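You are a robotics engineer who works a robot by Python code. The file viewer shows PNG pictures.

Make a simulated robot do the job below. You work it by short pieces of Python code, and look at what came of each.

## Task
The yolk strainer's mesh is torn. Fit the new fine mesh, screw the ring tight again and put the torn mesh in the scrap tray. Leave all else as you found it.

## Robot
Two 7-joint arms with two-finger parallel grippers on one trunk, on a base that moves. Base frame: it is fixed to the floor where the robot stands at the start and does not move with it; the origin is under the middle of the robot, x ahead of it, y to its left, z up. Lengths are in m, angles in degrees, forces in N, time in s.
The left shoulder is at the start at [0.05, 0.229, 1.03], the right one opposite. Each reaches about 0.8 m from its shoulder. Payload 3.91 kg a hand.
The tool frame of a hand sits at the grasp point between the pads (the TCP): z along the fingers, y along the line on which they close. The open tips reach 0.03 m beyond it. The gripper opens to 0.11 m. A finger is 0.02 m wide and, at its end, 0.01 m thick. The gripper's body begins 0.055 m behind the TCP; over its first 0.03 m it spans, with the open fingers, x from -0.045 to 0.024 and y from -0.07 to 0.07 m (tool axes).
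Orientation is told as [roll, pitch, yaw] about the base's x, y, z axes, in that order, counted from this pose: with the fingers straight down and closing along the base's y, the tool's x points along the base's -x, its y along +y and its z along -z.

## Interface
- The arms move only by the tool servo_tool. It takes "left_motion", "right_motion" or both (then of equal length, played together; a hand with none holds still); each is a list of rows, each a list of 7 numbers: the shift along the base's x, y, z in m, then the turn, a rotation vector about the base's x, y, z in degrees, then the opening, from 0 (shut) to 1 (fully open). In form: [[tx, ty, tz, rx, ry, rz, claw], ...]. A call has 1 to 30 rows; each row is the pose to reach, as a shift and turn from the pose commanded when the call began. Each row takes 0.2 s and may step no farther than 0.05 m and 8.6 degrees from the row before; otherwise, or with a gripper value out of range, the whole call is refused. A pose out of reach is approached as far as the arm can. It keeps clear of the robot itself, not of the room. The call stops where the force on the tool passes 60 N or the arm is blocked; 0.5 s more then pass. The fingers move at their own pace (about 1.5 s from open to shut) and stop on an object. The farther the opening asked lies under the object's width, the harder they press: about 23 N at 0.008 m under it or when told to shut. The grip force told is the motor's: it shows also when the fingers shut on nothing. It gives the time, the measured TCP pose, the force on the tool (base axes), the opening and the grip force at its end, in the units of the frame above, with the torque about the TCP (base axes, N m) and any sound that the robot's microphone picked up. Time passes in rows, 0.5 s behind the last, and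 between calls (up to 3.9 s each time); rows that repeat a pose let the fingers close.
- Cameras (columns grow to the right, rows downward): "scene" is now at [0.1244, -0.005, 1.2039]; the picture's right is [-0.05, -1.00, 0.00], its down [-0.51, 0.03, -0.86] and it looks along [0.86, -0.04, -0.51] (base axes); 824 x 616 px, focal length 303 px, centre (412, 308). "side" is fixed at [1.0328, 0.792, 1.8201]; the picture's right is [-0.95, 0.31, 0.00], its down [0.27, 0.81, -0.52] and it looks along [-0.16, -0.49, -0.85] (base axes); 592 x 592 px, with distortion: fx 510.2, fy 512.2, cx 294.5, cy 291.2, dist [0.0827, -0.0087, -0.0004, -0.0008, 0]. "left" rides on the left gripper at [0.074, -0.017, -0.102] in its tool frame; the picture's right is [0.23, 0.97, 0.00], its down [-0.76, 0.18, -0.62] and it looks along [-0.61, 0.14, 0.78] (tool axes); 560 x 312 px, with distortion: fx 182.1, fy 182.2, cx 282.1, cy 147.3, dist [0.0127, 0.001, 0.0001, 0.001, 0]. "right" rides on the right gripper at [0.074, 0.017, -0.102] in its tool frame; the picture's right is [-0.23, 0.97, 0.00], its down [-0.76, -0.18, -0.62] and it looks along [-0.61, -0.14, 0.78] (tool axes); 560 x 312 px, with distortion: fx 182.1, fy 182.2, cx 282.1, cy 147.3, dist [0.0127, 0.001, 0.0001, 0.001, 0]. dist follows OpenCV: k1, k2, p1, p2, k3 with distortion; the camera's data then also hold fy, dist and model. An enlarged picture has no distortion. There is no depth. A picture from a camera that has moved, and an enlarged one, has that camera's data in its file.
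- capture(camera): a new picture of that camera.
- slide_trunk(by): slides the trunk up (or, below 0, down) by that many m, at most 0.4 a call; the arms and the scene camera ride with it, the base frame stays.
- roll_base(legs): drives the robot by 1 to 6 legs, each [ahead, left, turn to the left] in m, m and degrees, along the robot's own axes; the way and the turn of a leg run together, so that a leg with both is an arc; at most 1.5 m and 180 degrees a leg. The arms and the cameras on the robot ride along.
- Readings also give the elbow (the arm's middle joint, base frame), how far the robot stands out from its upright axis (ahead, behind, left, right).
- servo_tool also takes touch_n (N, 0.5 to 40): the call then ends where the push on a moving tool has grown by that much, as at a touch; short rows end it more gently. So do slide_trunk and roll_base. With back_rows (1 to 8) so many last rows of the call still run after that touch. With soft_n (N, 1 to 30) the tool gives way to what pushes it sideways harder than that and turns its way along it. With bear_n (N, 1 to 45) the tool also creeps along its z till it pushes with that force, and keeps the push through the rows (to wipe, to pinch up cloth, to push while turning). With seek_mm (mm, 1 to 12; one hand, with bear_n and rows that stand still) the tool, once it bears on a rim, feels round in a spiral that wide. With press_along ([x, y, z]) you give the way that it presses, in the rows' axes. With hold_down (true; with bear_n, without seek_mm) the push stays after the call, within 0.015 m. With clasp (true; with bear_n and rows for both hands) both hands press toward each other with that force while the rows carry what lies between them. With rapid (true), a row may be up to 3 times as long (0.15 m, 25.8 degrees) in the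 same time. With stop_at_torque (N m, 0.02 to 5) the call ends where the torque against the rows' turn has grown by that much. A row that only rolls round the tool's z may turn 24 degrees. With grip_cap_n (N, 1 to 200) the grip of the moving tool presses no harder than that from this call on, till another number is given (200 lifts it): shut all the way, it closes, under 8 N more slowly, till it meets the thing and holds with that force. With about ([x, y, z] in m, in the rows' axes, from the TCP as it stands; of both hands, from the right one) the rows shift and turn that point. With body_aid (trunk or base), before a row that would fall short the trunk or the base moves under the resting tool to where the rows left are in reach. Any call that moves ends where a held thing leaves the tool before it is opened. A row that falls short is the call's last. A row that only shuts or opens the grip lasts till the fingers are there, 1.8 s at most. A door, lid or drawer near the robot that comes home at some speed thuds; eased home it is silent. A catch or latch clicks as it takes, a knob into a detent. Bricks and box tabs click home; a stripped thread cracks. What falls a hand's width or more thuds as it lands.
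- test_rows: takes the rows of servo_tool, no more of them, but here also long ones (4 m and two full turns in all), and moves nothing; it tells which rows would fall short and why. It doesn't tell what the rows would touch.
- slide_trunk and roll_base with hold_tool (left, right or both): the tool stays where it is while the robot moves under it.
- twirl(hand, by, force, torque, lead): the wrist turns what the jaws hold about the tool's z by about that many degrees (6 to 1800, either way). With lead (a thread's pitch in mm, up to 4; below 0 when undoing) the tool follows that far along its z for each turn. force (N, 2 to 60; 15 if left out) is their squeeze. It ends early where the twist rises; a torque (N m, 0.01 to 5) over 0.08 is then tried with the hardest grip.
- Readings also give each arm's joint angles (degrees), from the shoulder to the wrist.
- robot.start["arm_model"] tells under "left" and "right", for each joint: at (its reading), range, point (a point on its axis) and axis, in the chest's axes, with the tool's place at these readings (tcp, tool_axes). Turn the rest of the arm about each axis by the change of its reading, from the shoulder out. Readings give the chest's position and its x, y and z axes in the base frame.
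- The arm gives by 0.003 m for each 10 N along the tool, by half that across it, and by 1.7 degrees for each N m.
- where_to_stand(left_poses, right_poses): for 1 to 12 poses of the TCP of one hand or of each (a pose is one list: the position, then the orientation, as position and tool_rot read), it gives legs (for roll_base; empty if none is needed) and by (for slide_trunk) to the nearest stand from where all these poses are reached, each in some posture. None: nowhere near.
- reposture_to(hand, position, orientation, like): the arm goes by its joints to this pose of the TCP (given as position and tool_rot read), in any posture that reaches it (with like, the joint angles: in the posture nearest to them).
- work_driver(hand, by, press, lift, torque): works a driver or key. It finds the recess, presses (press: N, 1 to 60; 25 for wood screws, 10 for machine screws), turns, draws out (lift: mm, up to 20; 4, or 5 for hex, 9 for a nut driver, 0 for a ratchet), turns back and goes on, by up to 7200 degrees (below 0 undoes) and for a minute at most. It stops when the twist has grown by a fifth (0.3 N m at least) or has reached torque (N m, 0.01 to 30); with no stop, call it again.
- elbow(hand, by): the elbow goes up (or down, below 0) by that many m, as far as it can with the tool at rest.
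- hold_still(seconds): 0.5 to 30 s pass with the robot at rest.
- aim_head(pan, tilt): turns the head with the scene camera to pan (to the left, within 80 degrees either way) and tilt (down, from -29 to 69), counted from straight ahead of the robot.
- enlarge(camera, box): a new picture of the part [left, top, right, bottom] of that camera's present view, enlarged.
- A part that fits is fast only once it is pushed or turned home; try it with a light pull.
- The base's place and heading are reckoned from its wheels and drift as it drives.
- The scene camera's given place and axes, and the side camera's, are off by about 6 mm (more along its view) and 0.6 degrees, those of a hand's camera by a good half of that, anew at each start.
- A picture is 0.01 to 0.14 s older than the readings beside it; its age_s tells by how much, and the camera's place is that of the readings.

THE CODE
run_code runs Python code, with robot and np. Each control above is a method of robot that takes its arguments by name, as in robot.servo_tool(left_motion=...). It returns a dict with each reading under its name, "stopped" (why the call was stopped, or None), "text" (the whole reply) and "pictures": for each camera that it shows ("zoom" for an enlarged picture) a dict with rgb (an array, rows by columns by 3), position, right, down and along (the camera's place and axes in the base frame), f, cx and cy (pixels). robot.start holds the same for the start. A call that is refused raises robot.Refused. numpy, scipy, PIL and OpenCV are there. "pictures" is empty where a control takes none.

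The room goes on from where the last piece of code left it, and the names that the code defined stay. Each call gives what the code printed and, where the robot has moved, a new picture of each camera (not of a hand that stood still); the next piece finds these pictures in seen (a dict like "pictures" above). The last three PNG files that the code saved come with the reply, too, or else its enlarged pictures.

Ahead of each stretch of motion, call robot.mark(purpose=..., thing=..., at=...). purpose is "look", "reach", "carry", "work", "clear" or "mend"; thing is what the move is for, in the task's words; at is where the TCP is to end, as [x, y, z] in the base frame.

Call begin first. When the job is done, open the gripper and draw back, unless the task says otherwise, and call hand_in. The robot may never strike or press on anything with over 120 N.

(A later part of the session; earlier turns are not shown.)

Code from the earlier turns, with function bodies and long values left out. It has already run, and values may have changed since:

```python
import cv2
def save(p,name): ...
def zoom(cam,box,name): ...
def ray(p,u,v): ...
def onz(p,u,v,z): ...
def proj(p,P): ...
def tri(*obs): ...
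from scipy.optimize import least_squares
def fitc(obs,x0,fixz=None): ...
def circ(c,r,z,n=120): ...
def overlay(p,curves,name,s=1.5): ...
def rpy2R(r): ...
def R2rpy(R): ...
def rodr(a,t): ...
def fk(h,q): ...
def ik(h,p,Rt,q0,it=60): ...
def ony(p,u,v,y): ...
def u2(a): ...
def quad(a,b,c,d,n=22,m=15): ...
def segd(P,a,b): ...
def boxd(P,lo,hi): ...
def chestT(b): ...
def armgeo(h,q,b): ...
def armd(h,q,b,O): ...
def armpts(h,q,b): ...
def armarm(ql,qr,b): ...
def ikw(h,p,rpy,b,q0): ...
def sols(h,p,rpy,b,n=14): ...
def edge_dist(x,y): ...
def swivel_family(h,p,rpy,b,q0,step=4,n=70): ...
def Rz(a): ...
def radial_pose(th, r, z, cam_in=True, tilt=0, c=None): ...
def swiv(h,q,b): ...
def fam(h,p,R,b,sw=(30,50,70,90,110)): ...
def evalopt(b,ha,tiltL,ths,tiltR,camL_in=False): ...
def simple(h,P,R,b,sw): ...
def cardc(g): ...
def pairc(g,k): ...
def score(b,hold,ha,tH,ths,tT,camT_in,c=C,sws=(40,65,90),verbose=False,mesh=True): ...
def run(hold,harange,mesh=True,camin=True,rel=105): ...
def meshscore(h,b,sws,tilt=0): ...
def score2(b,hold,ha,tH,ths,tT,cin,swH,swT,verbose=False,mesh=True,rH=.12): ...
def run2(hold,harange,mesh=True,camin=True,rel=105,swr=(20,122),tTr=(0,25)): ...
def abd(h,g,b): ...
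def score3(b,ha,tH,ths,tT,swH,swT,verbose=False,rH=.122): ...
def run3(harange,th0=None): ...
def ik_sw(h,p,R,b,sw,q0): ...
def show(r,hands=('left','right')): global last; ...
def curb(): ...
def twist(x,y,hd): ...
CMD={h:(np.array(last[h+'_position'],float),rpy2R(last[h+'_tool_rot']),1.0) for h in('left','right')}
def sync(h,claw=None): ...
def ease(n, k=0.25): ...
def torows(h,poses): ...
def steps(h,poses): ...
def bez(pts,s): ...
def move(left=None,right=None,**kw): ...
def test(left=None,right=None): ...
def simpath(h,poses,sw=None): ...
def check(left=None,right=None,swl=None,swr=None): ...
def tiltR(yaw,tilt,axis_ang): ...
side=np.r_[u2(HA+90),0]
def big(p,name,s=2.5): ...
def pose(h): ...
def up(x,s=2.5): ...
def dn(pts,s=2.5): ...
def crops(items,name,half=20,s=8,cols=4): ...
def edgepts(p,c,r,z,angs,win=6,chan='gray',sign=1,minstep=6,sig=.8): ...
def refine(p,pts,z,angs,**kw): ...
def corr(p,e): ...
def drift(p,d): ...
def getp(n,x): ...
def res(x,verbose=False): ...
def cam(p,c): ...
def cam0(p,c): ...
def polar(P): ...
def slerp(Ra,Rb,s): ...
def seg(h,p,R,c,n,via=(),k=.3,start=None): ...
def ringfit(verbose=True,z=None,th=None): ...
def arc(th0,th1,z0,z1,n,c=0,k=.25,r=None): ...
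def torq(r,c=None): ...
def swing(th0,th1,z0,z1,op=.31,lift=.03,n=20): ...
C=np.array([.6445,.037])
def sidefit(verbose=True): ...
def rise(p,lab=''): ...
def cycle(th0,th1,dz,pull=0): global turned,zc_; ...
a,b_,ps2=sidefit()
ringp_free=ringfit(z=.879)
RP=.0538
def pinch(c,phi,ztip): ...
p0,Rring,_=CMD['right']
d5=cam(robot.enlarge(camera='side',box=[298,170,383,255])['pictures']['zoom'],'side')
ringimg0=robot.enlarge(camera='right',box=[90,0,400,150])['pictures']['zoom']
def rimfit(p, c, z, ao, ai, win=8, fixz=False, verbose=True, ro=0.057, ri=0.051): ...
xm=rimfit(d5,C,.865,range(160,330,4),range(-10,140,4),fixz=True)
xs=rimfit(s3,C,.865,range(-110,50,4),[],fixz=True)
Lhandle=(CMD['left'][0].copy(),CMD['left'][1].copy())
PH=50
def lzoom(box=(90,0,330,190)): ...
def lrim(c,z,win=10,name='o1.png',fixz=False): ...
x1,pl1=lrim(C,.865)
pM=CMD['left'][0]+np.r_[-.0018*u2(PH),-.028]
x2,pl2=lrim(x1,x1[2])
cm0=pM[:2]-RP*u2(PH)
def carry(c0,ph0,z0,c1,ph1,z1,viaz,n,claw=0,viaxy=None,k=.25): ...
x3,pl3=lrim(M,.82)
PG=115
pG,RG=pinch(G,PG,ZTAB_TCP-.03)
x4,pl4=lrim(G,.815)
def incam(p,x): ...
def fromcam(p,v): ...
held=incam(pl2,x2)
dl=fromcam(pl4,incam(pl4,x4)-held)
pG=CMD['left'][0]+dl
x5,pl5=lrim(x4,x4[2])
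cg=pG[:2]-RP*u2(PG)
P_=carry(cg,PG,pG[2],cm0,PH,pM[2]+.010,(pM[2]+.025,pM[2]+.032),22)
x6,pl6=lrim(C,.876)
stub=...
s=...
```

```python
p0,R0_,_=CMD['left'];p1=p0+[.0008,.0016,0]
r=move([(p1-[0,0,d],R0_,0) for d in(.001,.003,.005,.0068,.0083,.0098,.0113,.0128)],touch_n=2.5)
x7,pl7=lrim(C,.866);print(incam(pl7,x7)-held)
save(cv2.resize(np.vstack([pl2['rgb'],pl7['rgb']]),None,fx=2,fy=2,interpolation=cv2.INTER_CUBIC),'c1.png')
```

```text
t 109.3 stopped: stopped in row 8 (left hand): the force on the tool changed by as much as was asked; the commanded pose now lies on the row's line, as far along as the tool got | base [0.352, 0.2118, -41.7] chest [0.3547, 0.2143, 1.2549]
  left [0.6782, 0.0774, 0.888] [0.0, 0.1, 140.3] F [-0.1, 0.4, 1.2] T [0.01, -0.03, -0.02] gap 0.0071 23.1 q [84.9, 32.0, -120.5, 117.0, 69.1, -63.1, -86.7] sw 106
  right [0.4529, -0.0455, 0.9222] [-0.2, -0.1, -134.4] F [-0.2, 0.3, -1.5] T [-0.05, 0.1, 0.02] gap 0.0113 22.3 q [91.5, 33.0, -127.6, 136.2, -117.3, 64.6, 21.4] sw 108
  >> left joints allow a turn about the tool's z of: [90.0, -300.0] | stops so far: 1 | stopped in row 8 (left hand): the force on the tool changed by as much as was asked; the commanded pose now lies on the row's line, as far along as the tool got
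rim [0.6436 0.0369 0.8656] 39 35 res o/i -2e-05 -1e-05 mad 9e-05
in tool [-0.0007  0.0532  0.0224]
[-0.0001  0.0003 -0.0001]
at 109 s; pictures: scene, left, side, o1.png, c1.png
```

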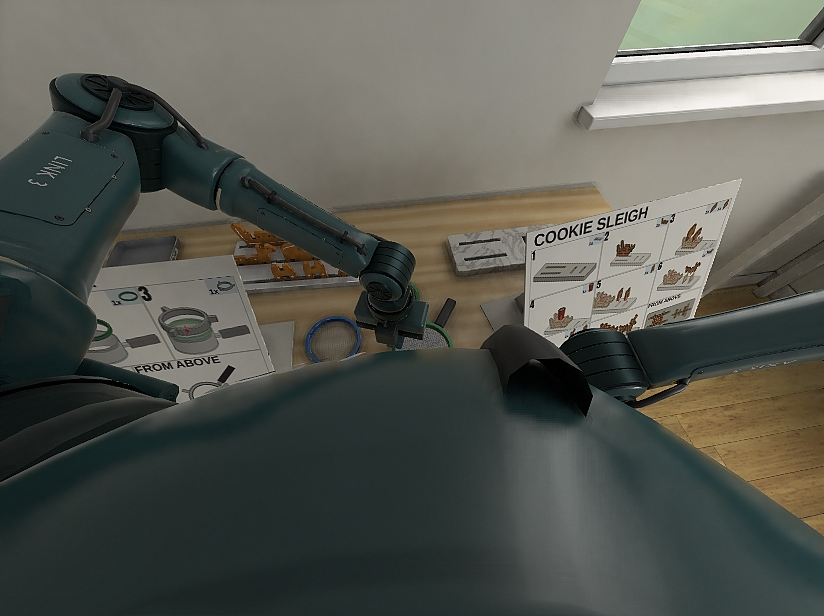

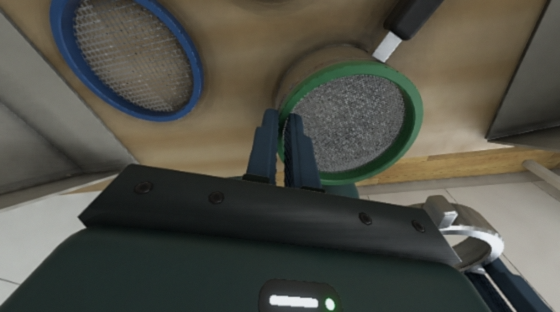

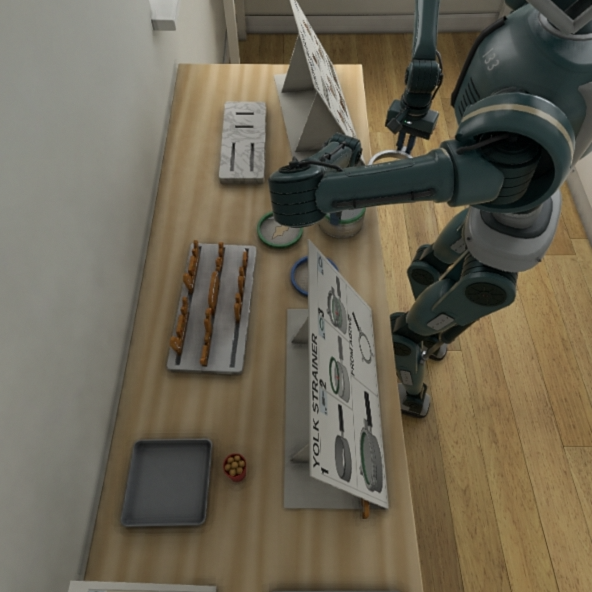

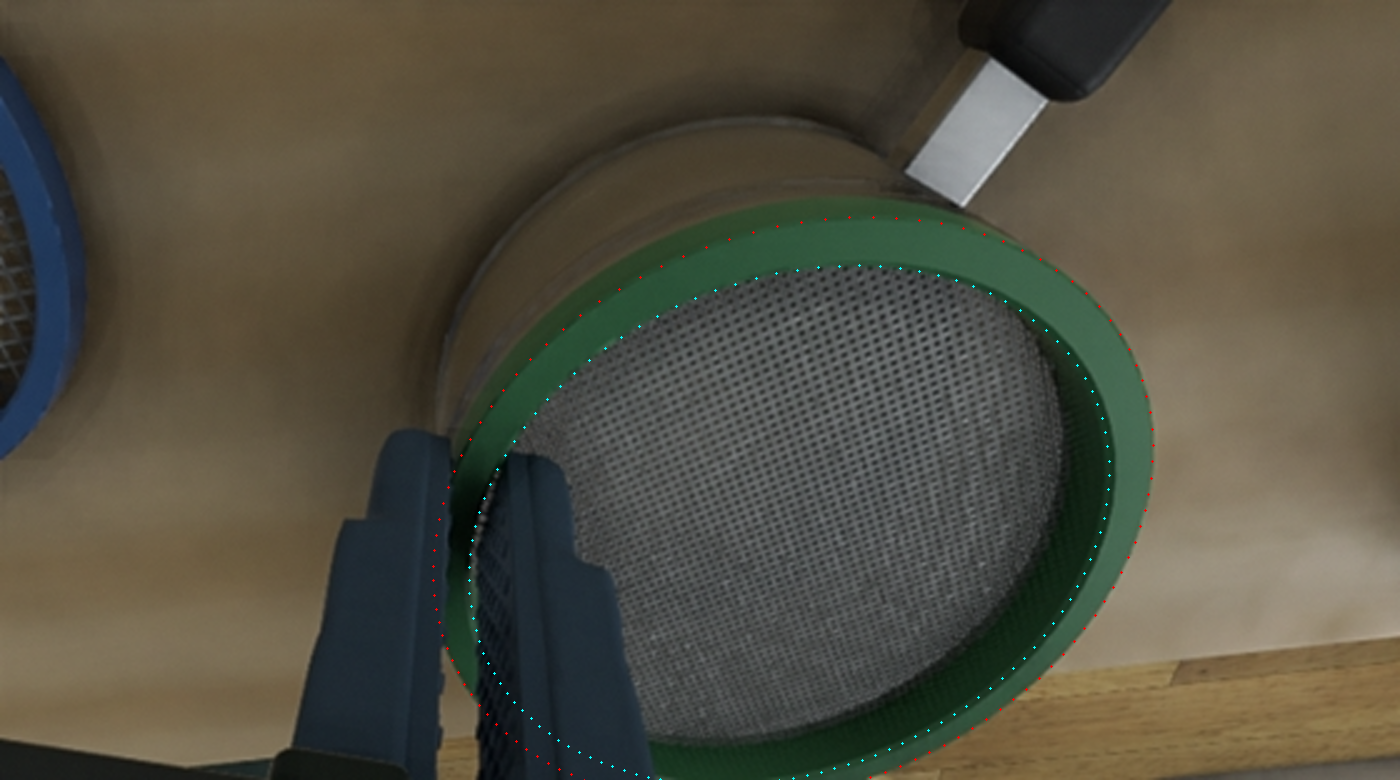

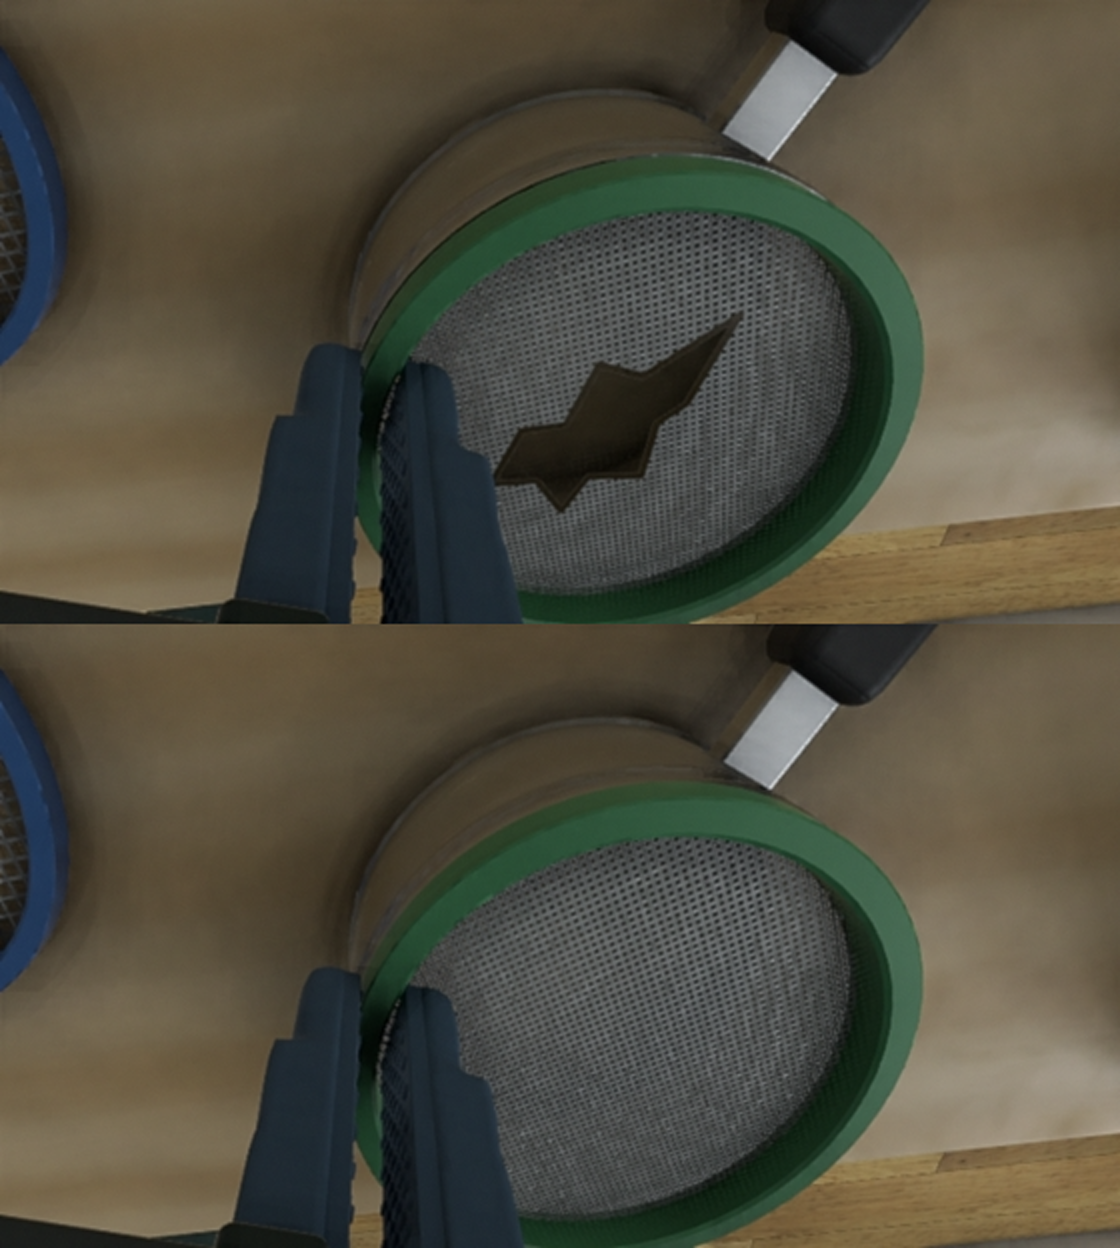

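```python
p0,R0_,_=CMD['left'];pH,RH=Lhandle
P_=[(p0,R0_,.2)]+seg('left',pH,RH,.38,17,via=[p0+[0,0,.07],p0+[.06,-.05,.03],pH-RH[:,2]*.10+side*.005,pH-RH[:,2]*.055],start=(p0,R0_,.2))
P_=[(p,R,min(.38,.2+.03*i)) for i,(p,R,c) in enumerate(P_)]+[(pH,RH,0)]
print([(polar(p+R[:,2]*.03)) for p,R,c in P_]);check(P_,None)
```

```text
[(0.0526, 50.1, 0.858), (0.0526, 50.1, 0.8608), (0.0526, 49.6, 0.8684), (0.0525, 46.5, 0.8785), (0.0522, 38.5, 0.8884), (0.0533, 23.0, 0.8955), (0.0592, 2.5, 0.8983), (0.071, -15.7, 0.8973), (0.0867, -29.1, 0.8937), (0.1028, -38.4, 0.8878), (0.1166, -44.9, 0.8796), (0.1261, -49.3, 0.8687), (0.1302, -52.2, 0.8548), (0.1292, -53.7, 0.84), (0.1258, -54.3, 0.8269), (0.1225, -54.5, 0.8168), (0.1202, -54.5, 0.8105), (0.1194, -54.5, 0.8084), (0.1194, -54.5, 0.8084)]
L steps [0.025 1.946] card [0.06 0.07 0.08 0.1  0.07 0.05 0.04 0.05 0.05 0.05] err 0.0 [  74.    2. -114.   53.  104.  -75. -143.]
arms [0.055 0.054 0.057 0.069 0.094 0.122 0.127 0.128 0.129 0.129]
at 109 s; pictures: none, as the robot has not moved
```

```python
robot.mark(purpose='reach',thing='strainer handle',at=pH.tolist())
r=move(P_)
d7=cam(robot.enlarge(camera='side',box=[298,170,383,255])['pictures']['zoom'],'side');save(np.hstack([d5['rgb'],d7['rgb']]),'c1.png')
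xm7=rimfit(d7,C,.865,range(160,330,4),range(-10,140,4),fixz=True);print('before',xm)
s5=cam(robot.enlarge(camera='scene',box=[370,285,480,365])['pictures']['zoom'],'scene');xs5=rimfit(s5,C,.865,range(-110,50,4),range(0,0),fixz=True,verbose=False);print(xs5,xs)
ringimg1=robot.enlarge(camera='right',box=[90,0,400,150])['pictures']['zoom']
save(np.vstack([ringp_free[1]['rgb'],ringimg0['rgb'],ringimg1['rgb']]),'c2.png')
```

```text
t 114.1 stopped: None | base [0.352, 0.2118, -41.7] chest [0.3541, 0.2149, 1.2548]
  left [0.7196, -0.0674, 0.8374] [-0.1, -18.0, 125.8] F [-0.2, 0.3, -0.2] T [0.04, 0.0, 0.04] gap 0.0219 23.1 q [72.2, 2.6, -109.8, 52.7, 99.6, -77.1, -142.7] sw 101
  right [0.453, -0.0456, 0.9222] [-0.2, -0.1, -134.4] F [0.0, 0.1, -1.2] T [-0.05, 0.08, -0.01] gap 0.0113 23.4 q [91.3, 33.0, -127.7, 136.1, -117.5, 64.5, 21.4] sw 108
  >> left joints allow a turn about the tool's z of: [30.0, -320.0] | stops so far: 1
rim [0.6433 0.0362 0.865 ] 43 38 res o/i 0.0003 0.00035 mad 0.00031
before [0.6437 0.0359 0.865 ]
[0.6442 0.0363 0.865 ] [0.6447 0.0362 0.865 ]
at 114 s; pictures: scene, left, side, c1.png, c2.png
```

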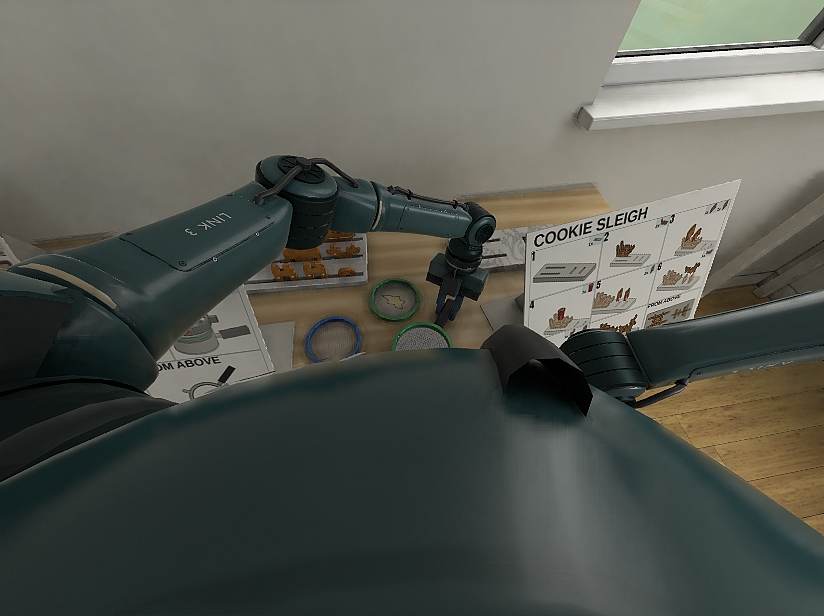

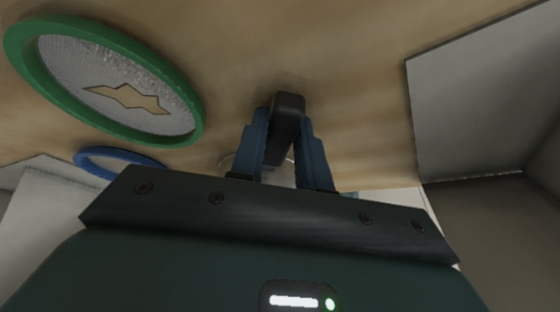

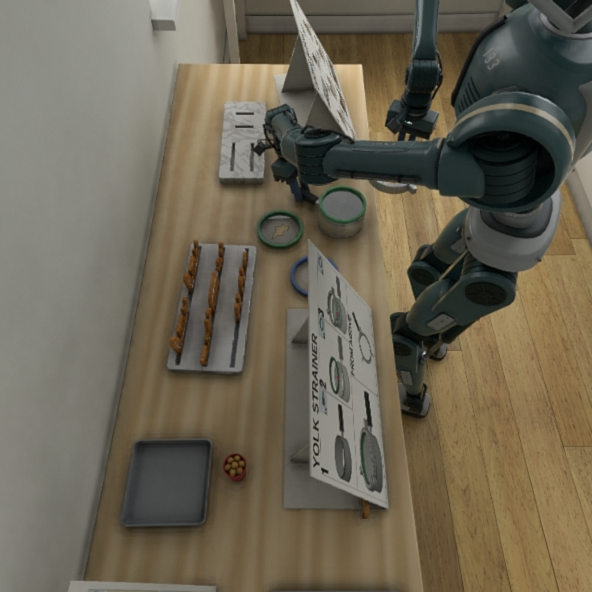

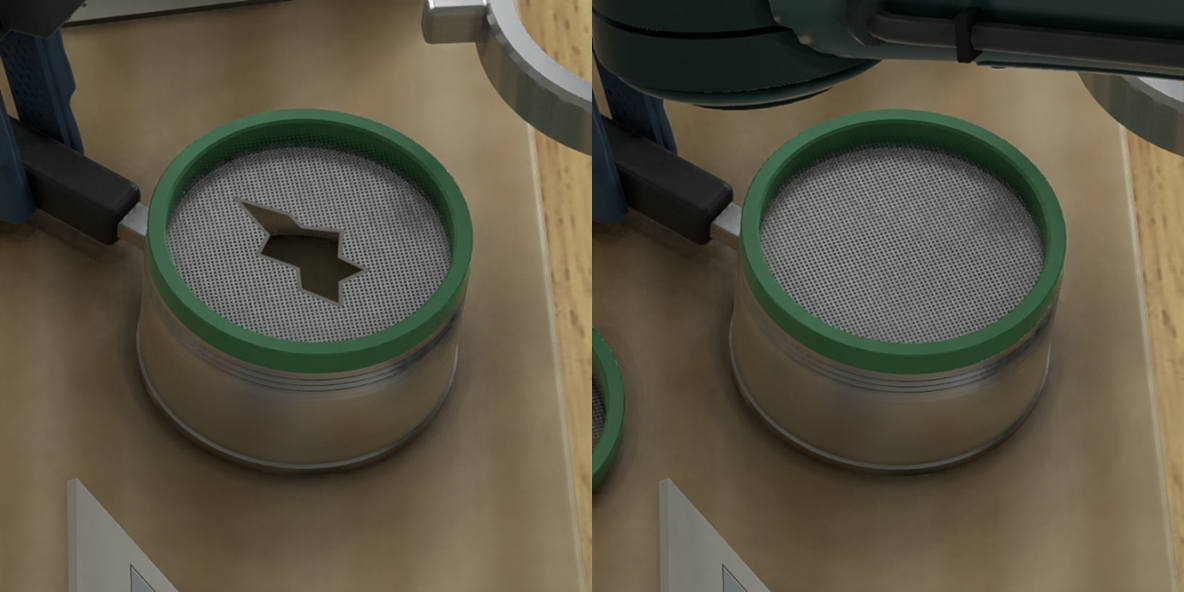

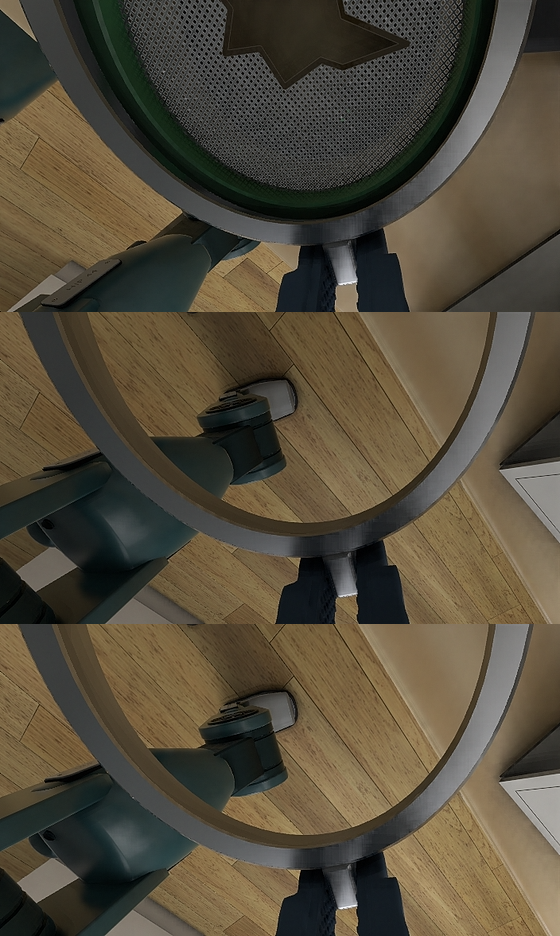

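```python
pHov=np.array([.5908,-.0188,.9015]);p0=CMD['right'][0]
P_=seg('right',pHov,Rring,0,12,via=[p0+[.06,.012,0],pHov+[0,0,.022]])
print([(round(np.linalg.norm(p[:2]-pHov[:2]),3),round(p[2],3)) for p,R,c in P_]);check(None,P_)
robot.mark(purpose='carry',thing='ring',at=[.5908,-.0188,.881])
r=move(right=P_)
pr=cam(robot.enlarge(camera='right',box=[90,0,400,150])['pictures']['zoom'],'right');big(pr,'c1.png',2.5)
d8=cam(robot.enlarge(camera='side',box=[298,160,383,245])['pictures']['zoom'],'side');big(d8,'c2.png',1.5)
```

```text
[(0.135, 0.922), (0.126, 0.922), (0.11, 0.922), (0.089, 0.922), (0.067, 0.921), (0.046, 0.92), (0.028, 0.918), (0.014, 0.914), (0.005, 0.91), (0.001, 0.906), (0.0, 0.903), (0.0, 0.902)]
R steps [0.022 0.   ] card [0.09 0.08 0.06 0.04 0.03 0.03] err 0.0 [  88.   12. -120.  108. -102.   62.   12.]
arms [0.126 0.105 0.071 0.047 0.03  0.03 ]
t 116.8 stopped: None | base [0.352, 0.2118, -41.7] chest [0.3544, 0.2134, 1.2544]
  left [0.7197, -0.0672, 0.8374] [0.1, -17.9, 125.7] F [1.2, -0.6, 0.8] T [-0.01, 0.0, -0.06] gap 0.0219 23.2 q [73.2, 2.6, -111.4, 53.1, 101.1, -76.4, -142.7] sw 103
  right [0.5885, -0.0196, 0.9018] [-0.2, -0.1, -134.4] F [-0.2, 0.6, -1.6] T [-0.08, 0.11, -0.01] gap 0.0113 23.0 q [87.6, 13.1, -119.0, 108.7, -102.6, 63.1, 11.6] sw 107
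  >> right joints allow a turn about the tool's z of: [190.0, -180.0] | stops so far: 1
at 117 s; pictures: scene, right, side, c1.png, c2.png
```

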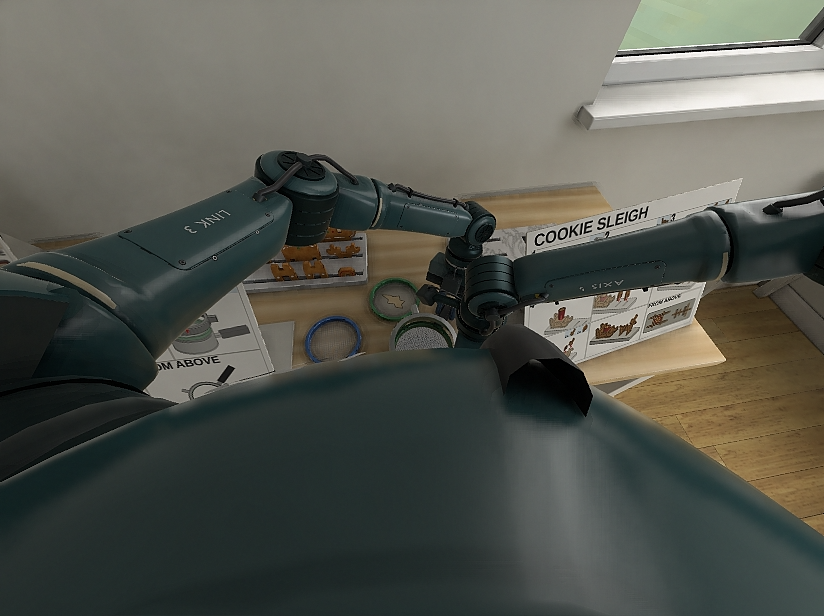

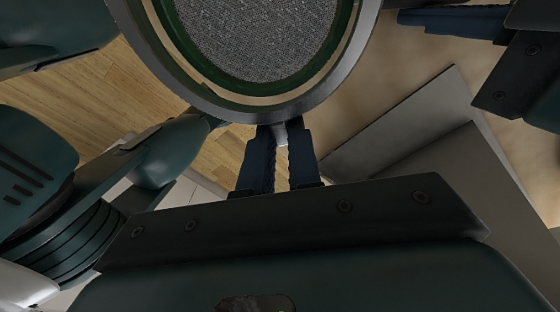

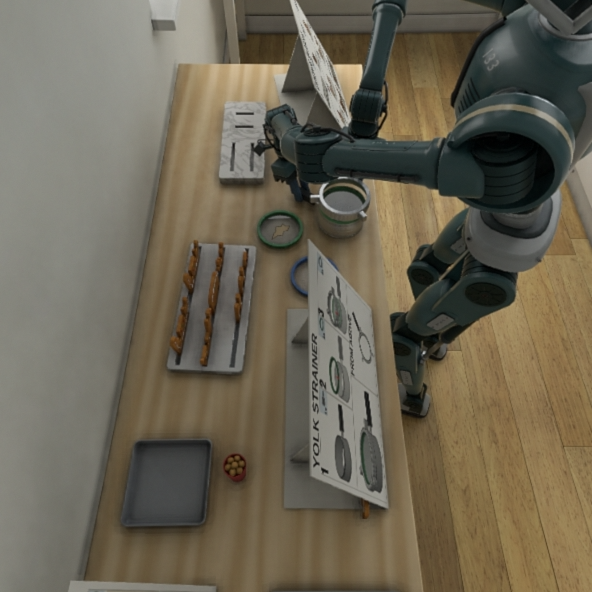

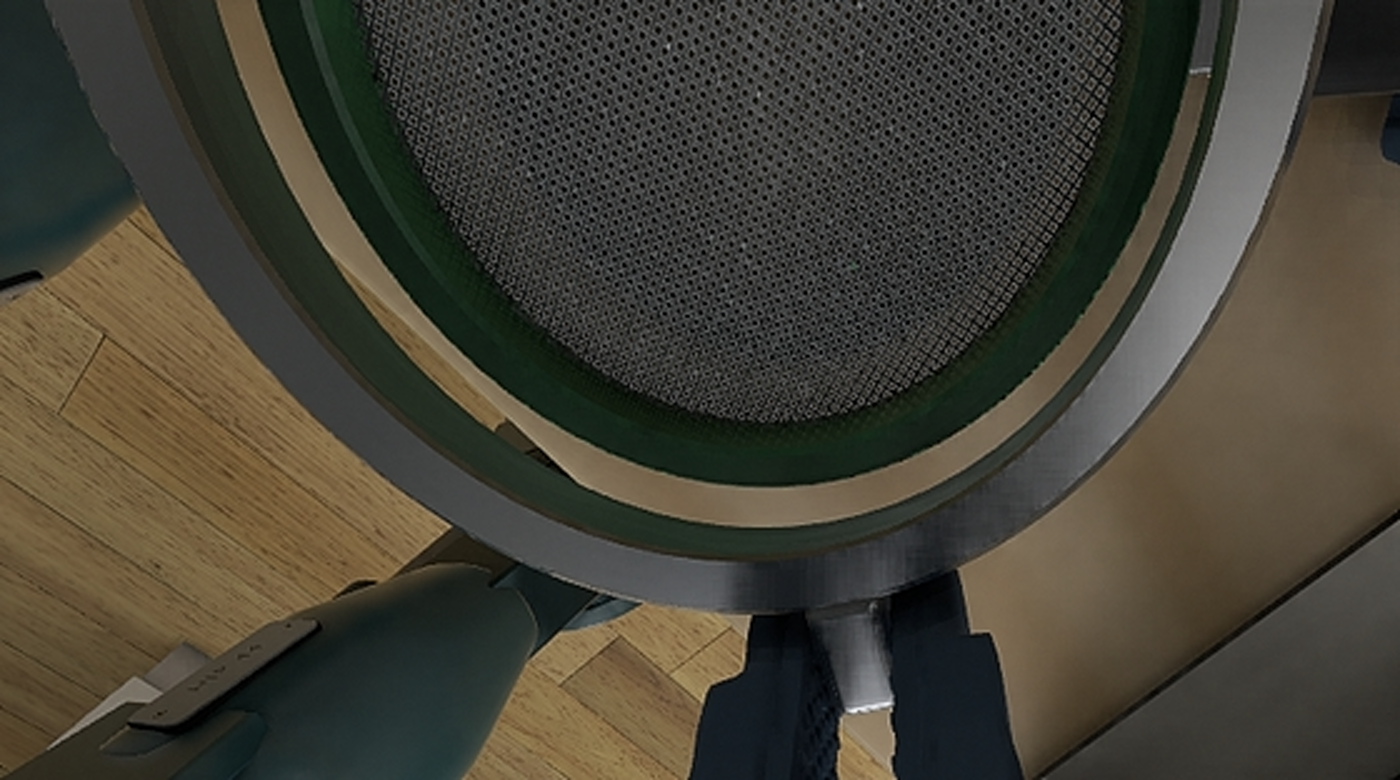

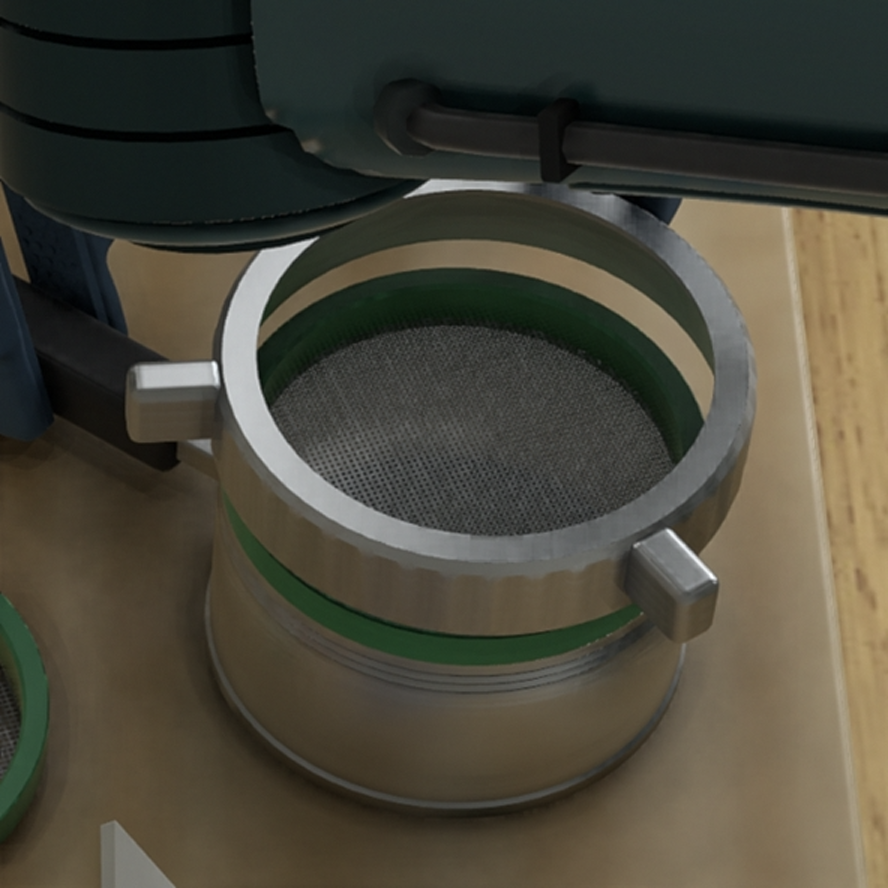

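```python
def fit3(p,E,r,x0):
    s=least_squares(lambda x:[np.linalg.norm(onz(p,u,v,x[2])[:2]-x[:2])-r for u,v in E],x0,loss='soft_l1',f_scale=.0002);return s.x,len(E),np.median(abs(s.fun)).round(5)
def init(p,pts,r,z): return fit3(p,dn(pts),r,[*C,z])[0]
a0=init(pr,[(132,0),(230,260),(480,490),(760,560),(1000,470),(1180,240),(1238,0)],.053,.894)
b0=init(pr,[(258,0),(340,220),(540,420),(770,487),(1000,400),(1140,215),(1192,20)],.057,.865)
c0=init(pr,[(217,0),(300,210),(600,495),(770,527),(1000,450),(1160,230),(1212,50)],.058,.870)
print(a0,b0,c0)
Eb=edgepts(pr,b0,.057,b0[2],range(130,305,3),win=3,chan='red',minstep=3);fb=fit3(pr,Eb,.057,b0);print('mesh outer',fb)
Ea=edgepts(pr,a0,.053,a0[2],range(130,305,3),win=3,chan=lambda im:im[...,2],minstep=2);fa=fit3(pr,Ea,.053,a0);print('ring lip',fa)
Ec=edgepts(pr,c0,.058,c0[2],range(130,305,3),win=3,chan='red',sign=-1,minstep=3)
print('ring skirt',fitc([(pr,Ec)],[*C,.058,0],fixz=fa[0][2]-.024))
print('offset mesh-ring',(fb[0]-fa[0]).round(4))
overlay(pr,[circ(fa[0],.053,fa[0][2]),circ(fb[0],.057,fb[0][2])],'o1.png',2)
E1=edgepts(d8,C,.053,.8945,range(-20,200,4),win=8,chan='red',minstep=5);print('side ring',fitc([(d8,E1)],[*C,.053,0],fixz=fa[0][2]+(.865-fb[0][2])),'mesh',xm7)
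```

```text
[0.6421 0.0367 0.8968] [0.644  0.0372 0.8669] [0.6415 0.0355 0.8732]
mesh outer (array([0.6447, 0.037 , 0.867 ]), 59, 5e-05)
ring lip (array([0.6418, 0.0359, 0.8949]), 42, 4e-05)
ring skirt (array([0.6417, 0.036 , 0.0592, 0.    ]), 0.00011631710078258005)
offset mesh-ring [ 0.0029  0.0011 -0.0279]
side ring (array([0.6412, 0.0352, 0.0524, 0.    ]), 0.0008136625516776631) mesh [0.6433 0.0362 0.865 ]
at 117 s; pictures: o1.png
```

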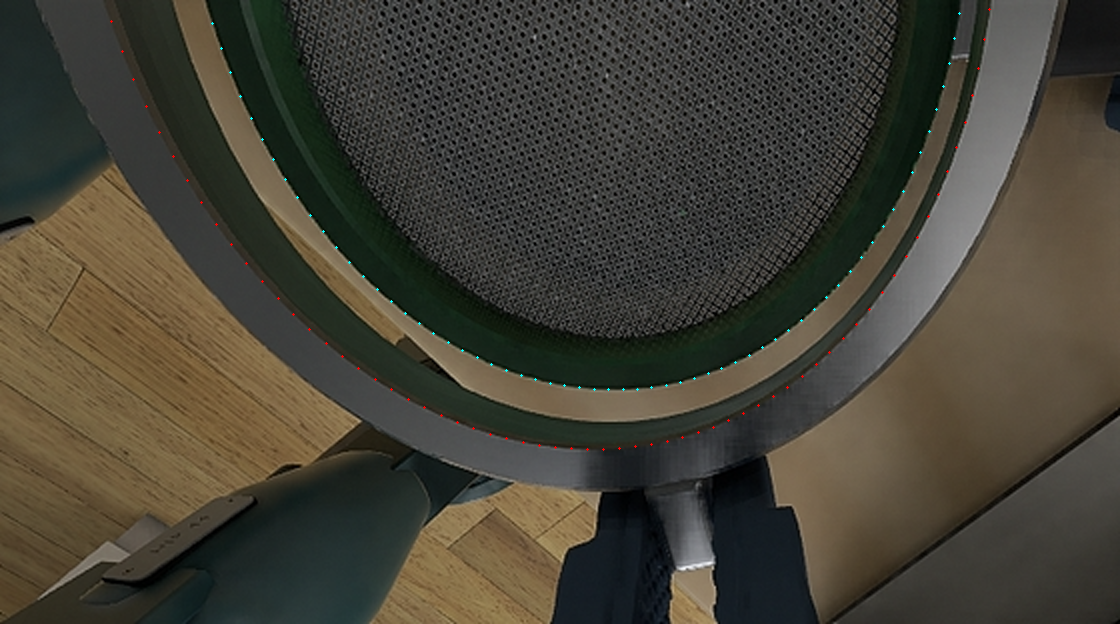

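```python
p1=CMD['right'][0]+[.0026,.001,0]
r=move(right=[(p1-[0,0,d],Rring,0) for d in(.0005,.003,.006,.010,.014,.017,.019,.0205,.022,.0235,.025,.0265)],touch_n=3.5);torq(r)
x,p=ringfit(z=.874);overlay(p,[circ(x,.053,x[2])],'o1.png',1.5)
a,b_,ps3=sidefit();rise(ps3);save(np.hstack([ps2['rgb'],ps3['rgb']]),'c3.png')
```

```text
t 119.6 stopped: stopped in row 12 (right hand): the force on the tool changed by as much as was asked; the commanded pose now lies on the row's line, as far along as the tool got | base [0.352, 0.2118, -41.7] chest [0.3544, 0.2134, 1.2543]
  left [0.7194, -0.0673, 0.8373] [0.0, -17.9, 125.6] F [0.3, -0.9, -0.2] T [-0.02, 0.2, -0.04] gap 0.0219 22.7 q [73.2, 2.6, -111.4, 53.2, 101.1, -76.3, -142.7] sw 103
  right [0.5915, -0.0166, 0.8801] [-0.2, 0.1, -134.2] F [-0.6, -0.2, -2.2] T [0.05, -0.15, -0.01] gap 0.0113 22.4 q [84.9, 12.0, -120.3, 106.0, -104.8, 61.6, 11.3] sw 106
  >> right joints allow a turn about the tool's z of: [200.0, -180.0] | stops so far: 1 | stopped in row 12 (right hand): the force on the tool changed by as much as was asked; the commanded pose now lies on the row's line, as far along as the tool got
  torque about the ring axis (L,R) [-0.08, -0.03]
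ring [0.6441 0.0368 0.8728] 44 rms 0.00018
side: ring [0.6421 0.0335 0.0531] 40 foot [0.6448 0.0349 0.0621] 25
 centre, ring top [0.6445 0.0379 0.8743]
at 120 s; pictures: scene, right, side, o1.png, c3.png
```

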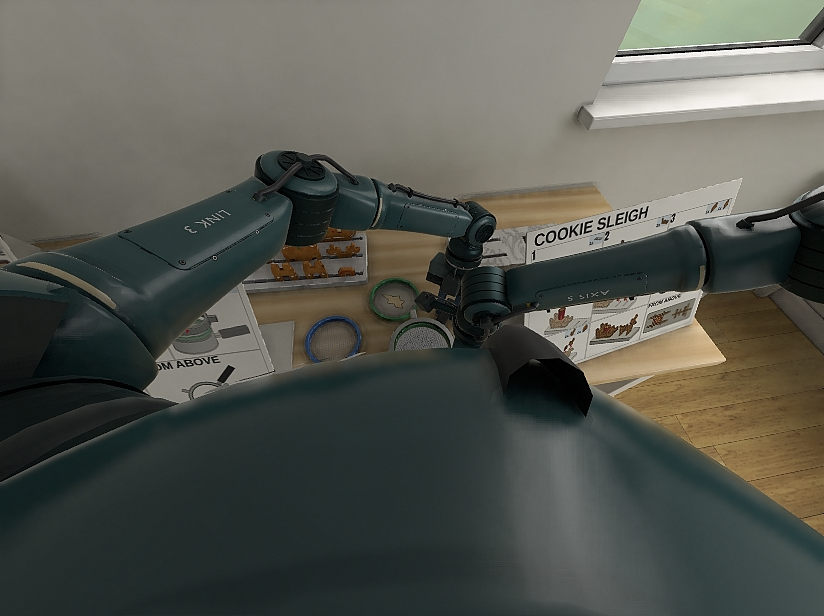

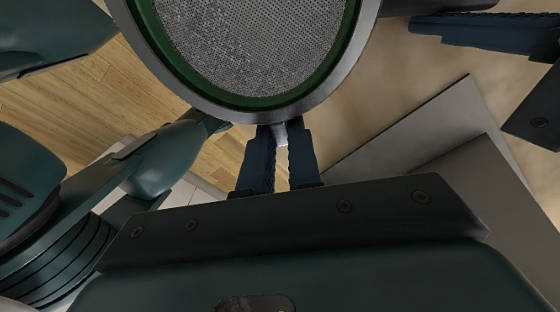

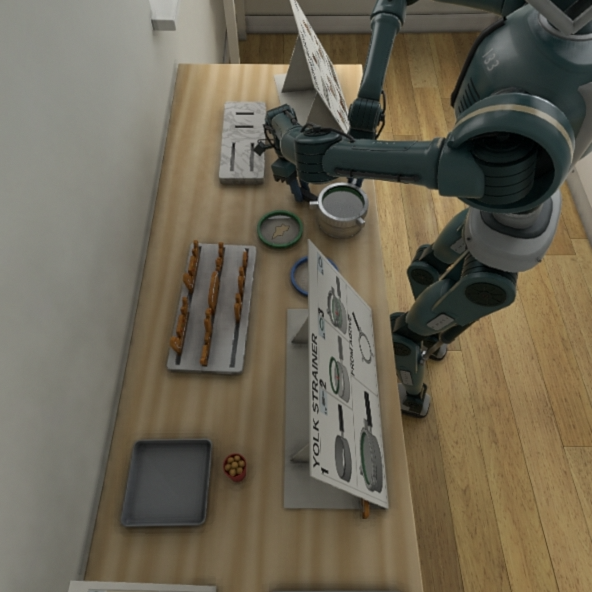

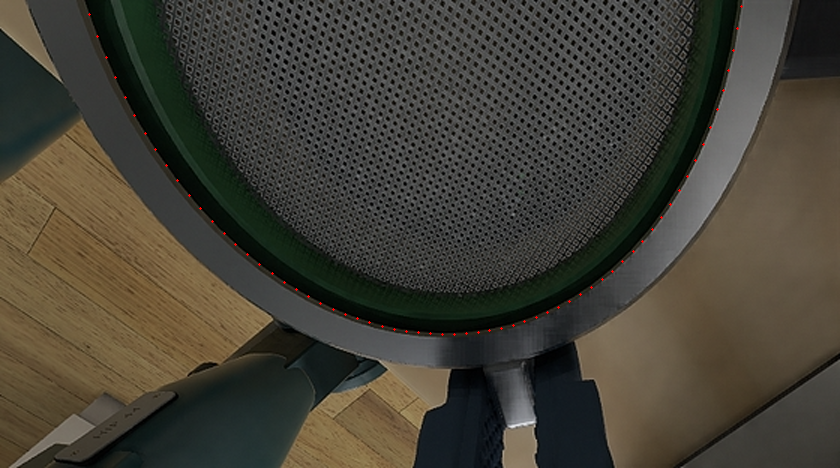

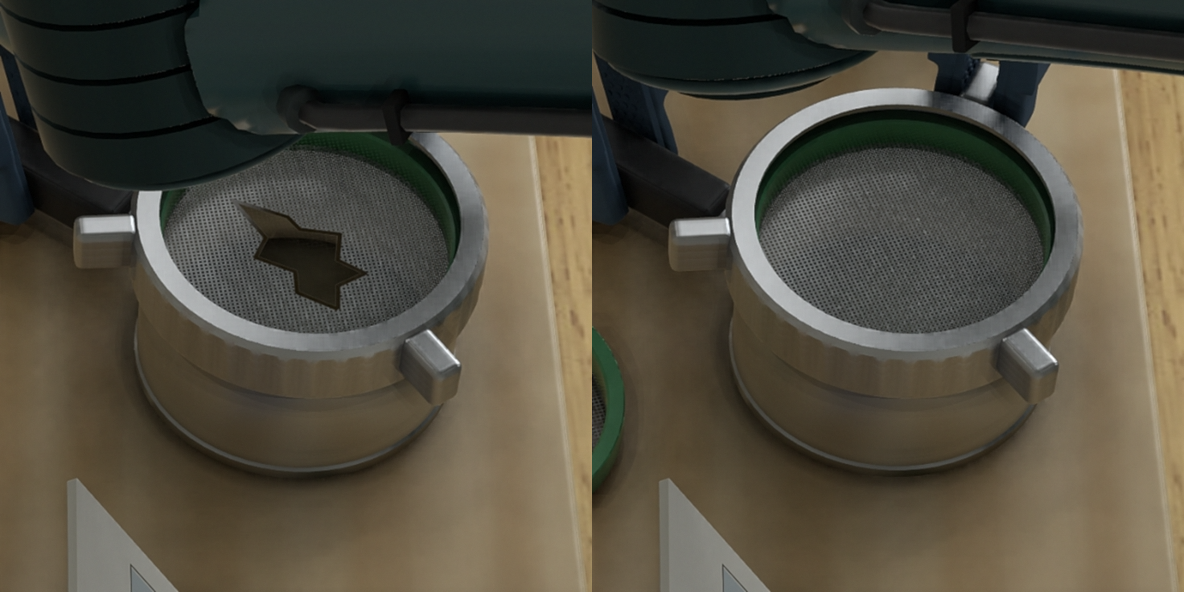

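```python
CMD['right']=(np.r_[p1[:2],.8800],Rring,0)
C=np.array([.6445,.037]);zc_=.858
A=arc(226,106,zc_-.0008,zc_-.002,18,k=.2)
robot.mark(purpose='work',thing='ring',at=A[-1][0].tolist())
r=move(right=A+[A[-1]]*2);torq(r);on=120
x,p=ringfit(z=.873);overlay(p,[circ(x,.053,x[2])],'o1.png',1.5)
a,b_,ps4=sidefit();save(np.hstack([ps3['rgb'],ps4['rgb']]),'c3.png')
```

```text
t 123.7 stopped: None | base [0.352, 0.2118, -41.7] chest [0.3541, 0.2136, 1.2545]
  left [0.7194, -0.0674, 0.8374] [-0.1, -17.8, 125.9] F [-0.6, -1.4, 0.2] T [-0.06, 0.05, 0.04] gap 0.0219 23.0 q [73.1, 2.5, -111.4, 53.2, 101.0, -76.3, -142.6] sw 102
  right [0.6229, 0.1099, 0.8794] [0.0, 0.1, 105.7] F [-1.2, 2.1, 2.6] T [-0.01, -0.04, 0.1] gap 0.0114 23.1 q [65.2, -3.7, -103.7, 96.0, -116.2, 81.7, 137.1] sw 79
   left_mean force [0.0, -1.6, -0.13]
   right_mean force [0.06, 2.34, 2.99]
  >> right joints allow a turn about the tool's z of: [60.0, -310.0] | stops so far: 1
  torque about the ring axis (L,R) [-0.08, 0.05]
ring [0.6433 0.0358 0.8712] 44 rms 0.0001
side: ring [0.6438 0.036  0.0508] 21 foot [0.6446 0.034  0.0627] 22
at 124 s; pictures: scene, right, side, o1.png, c3.png
```

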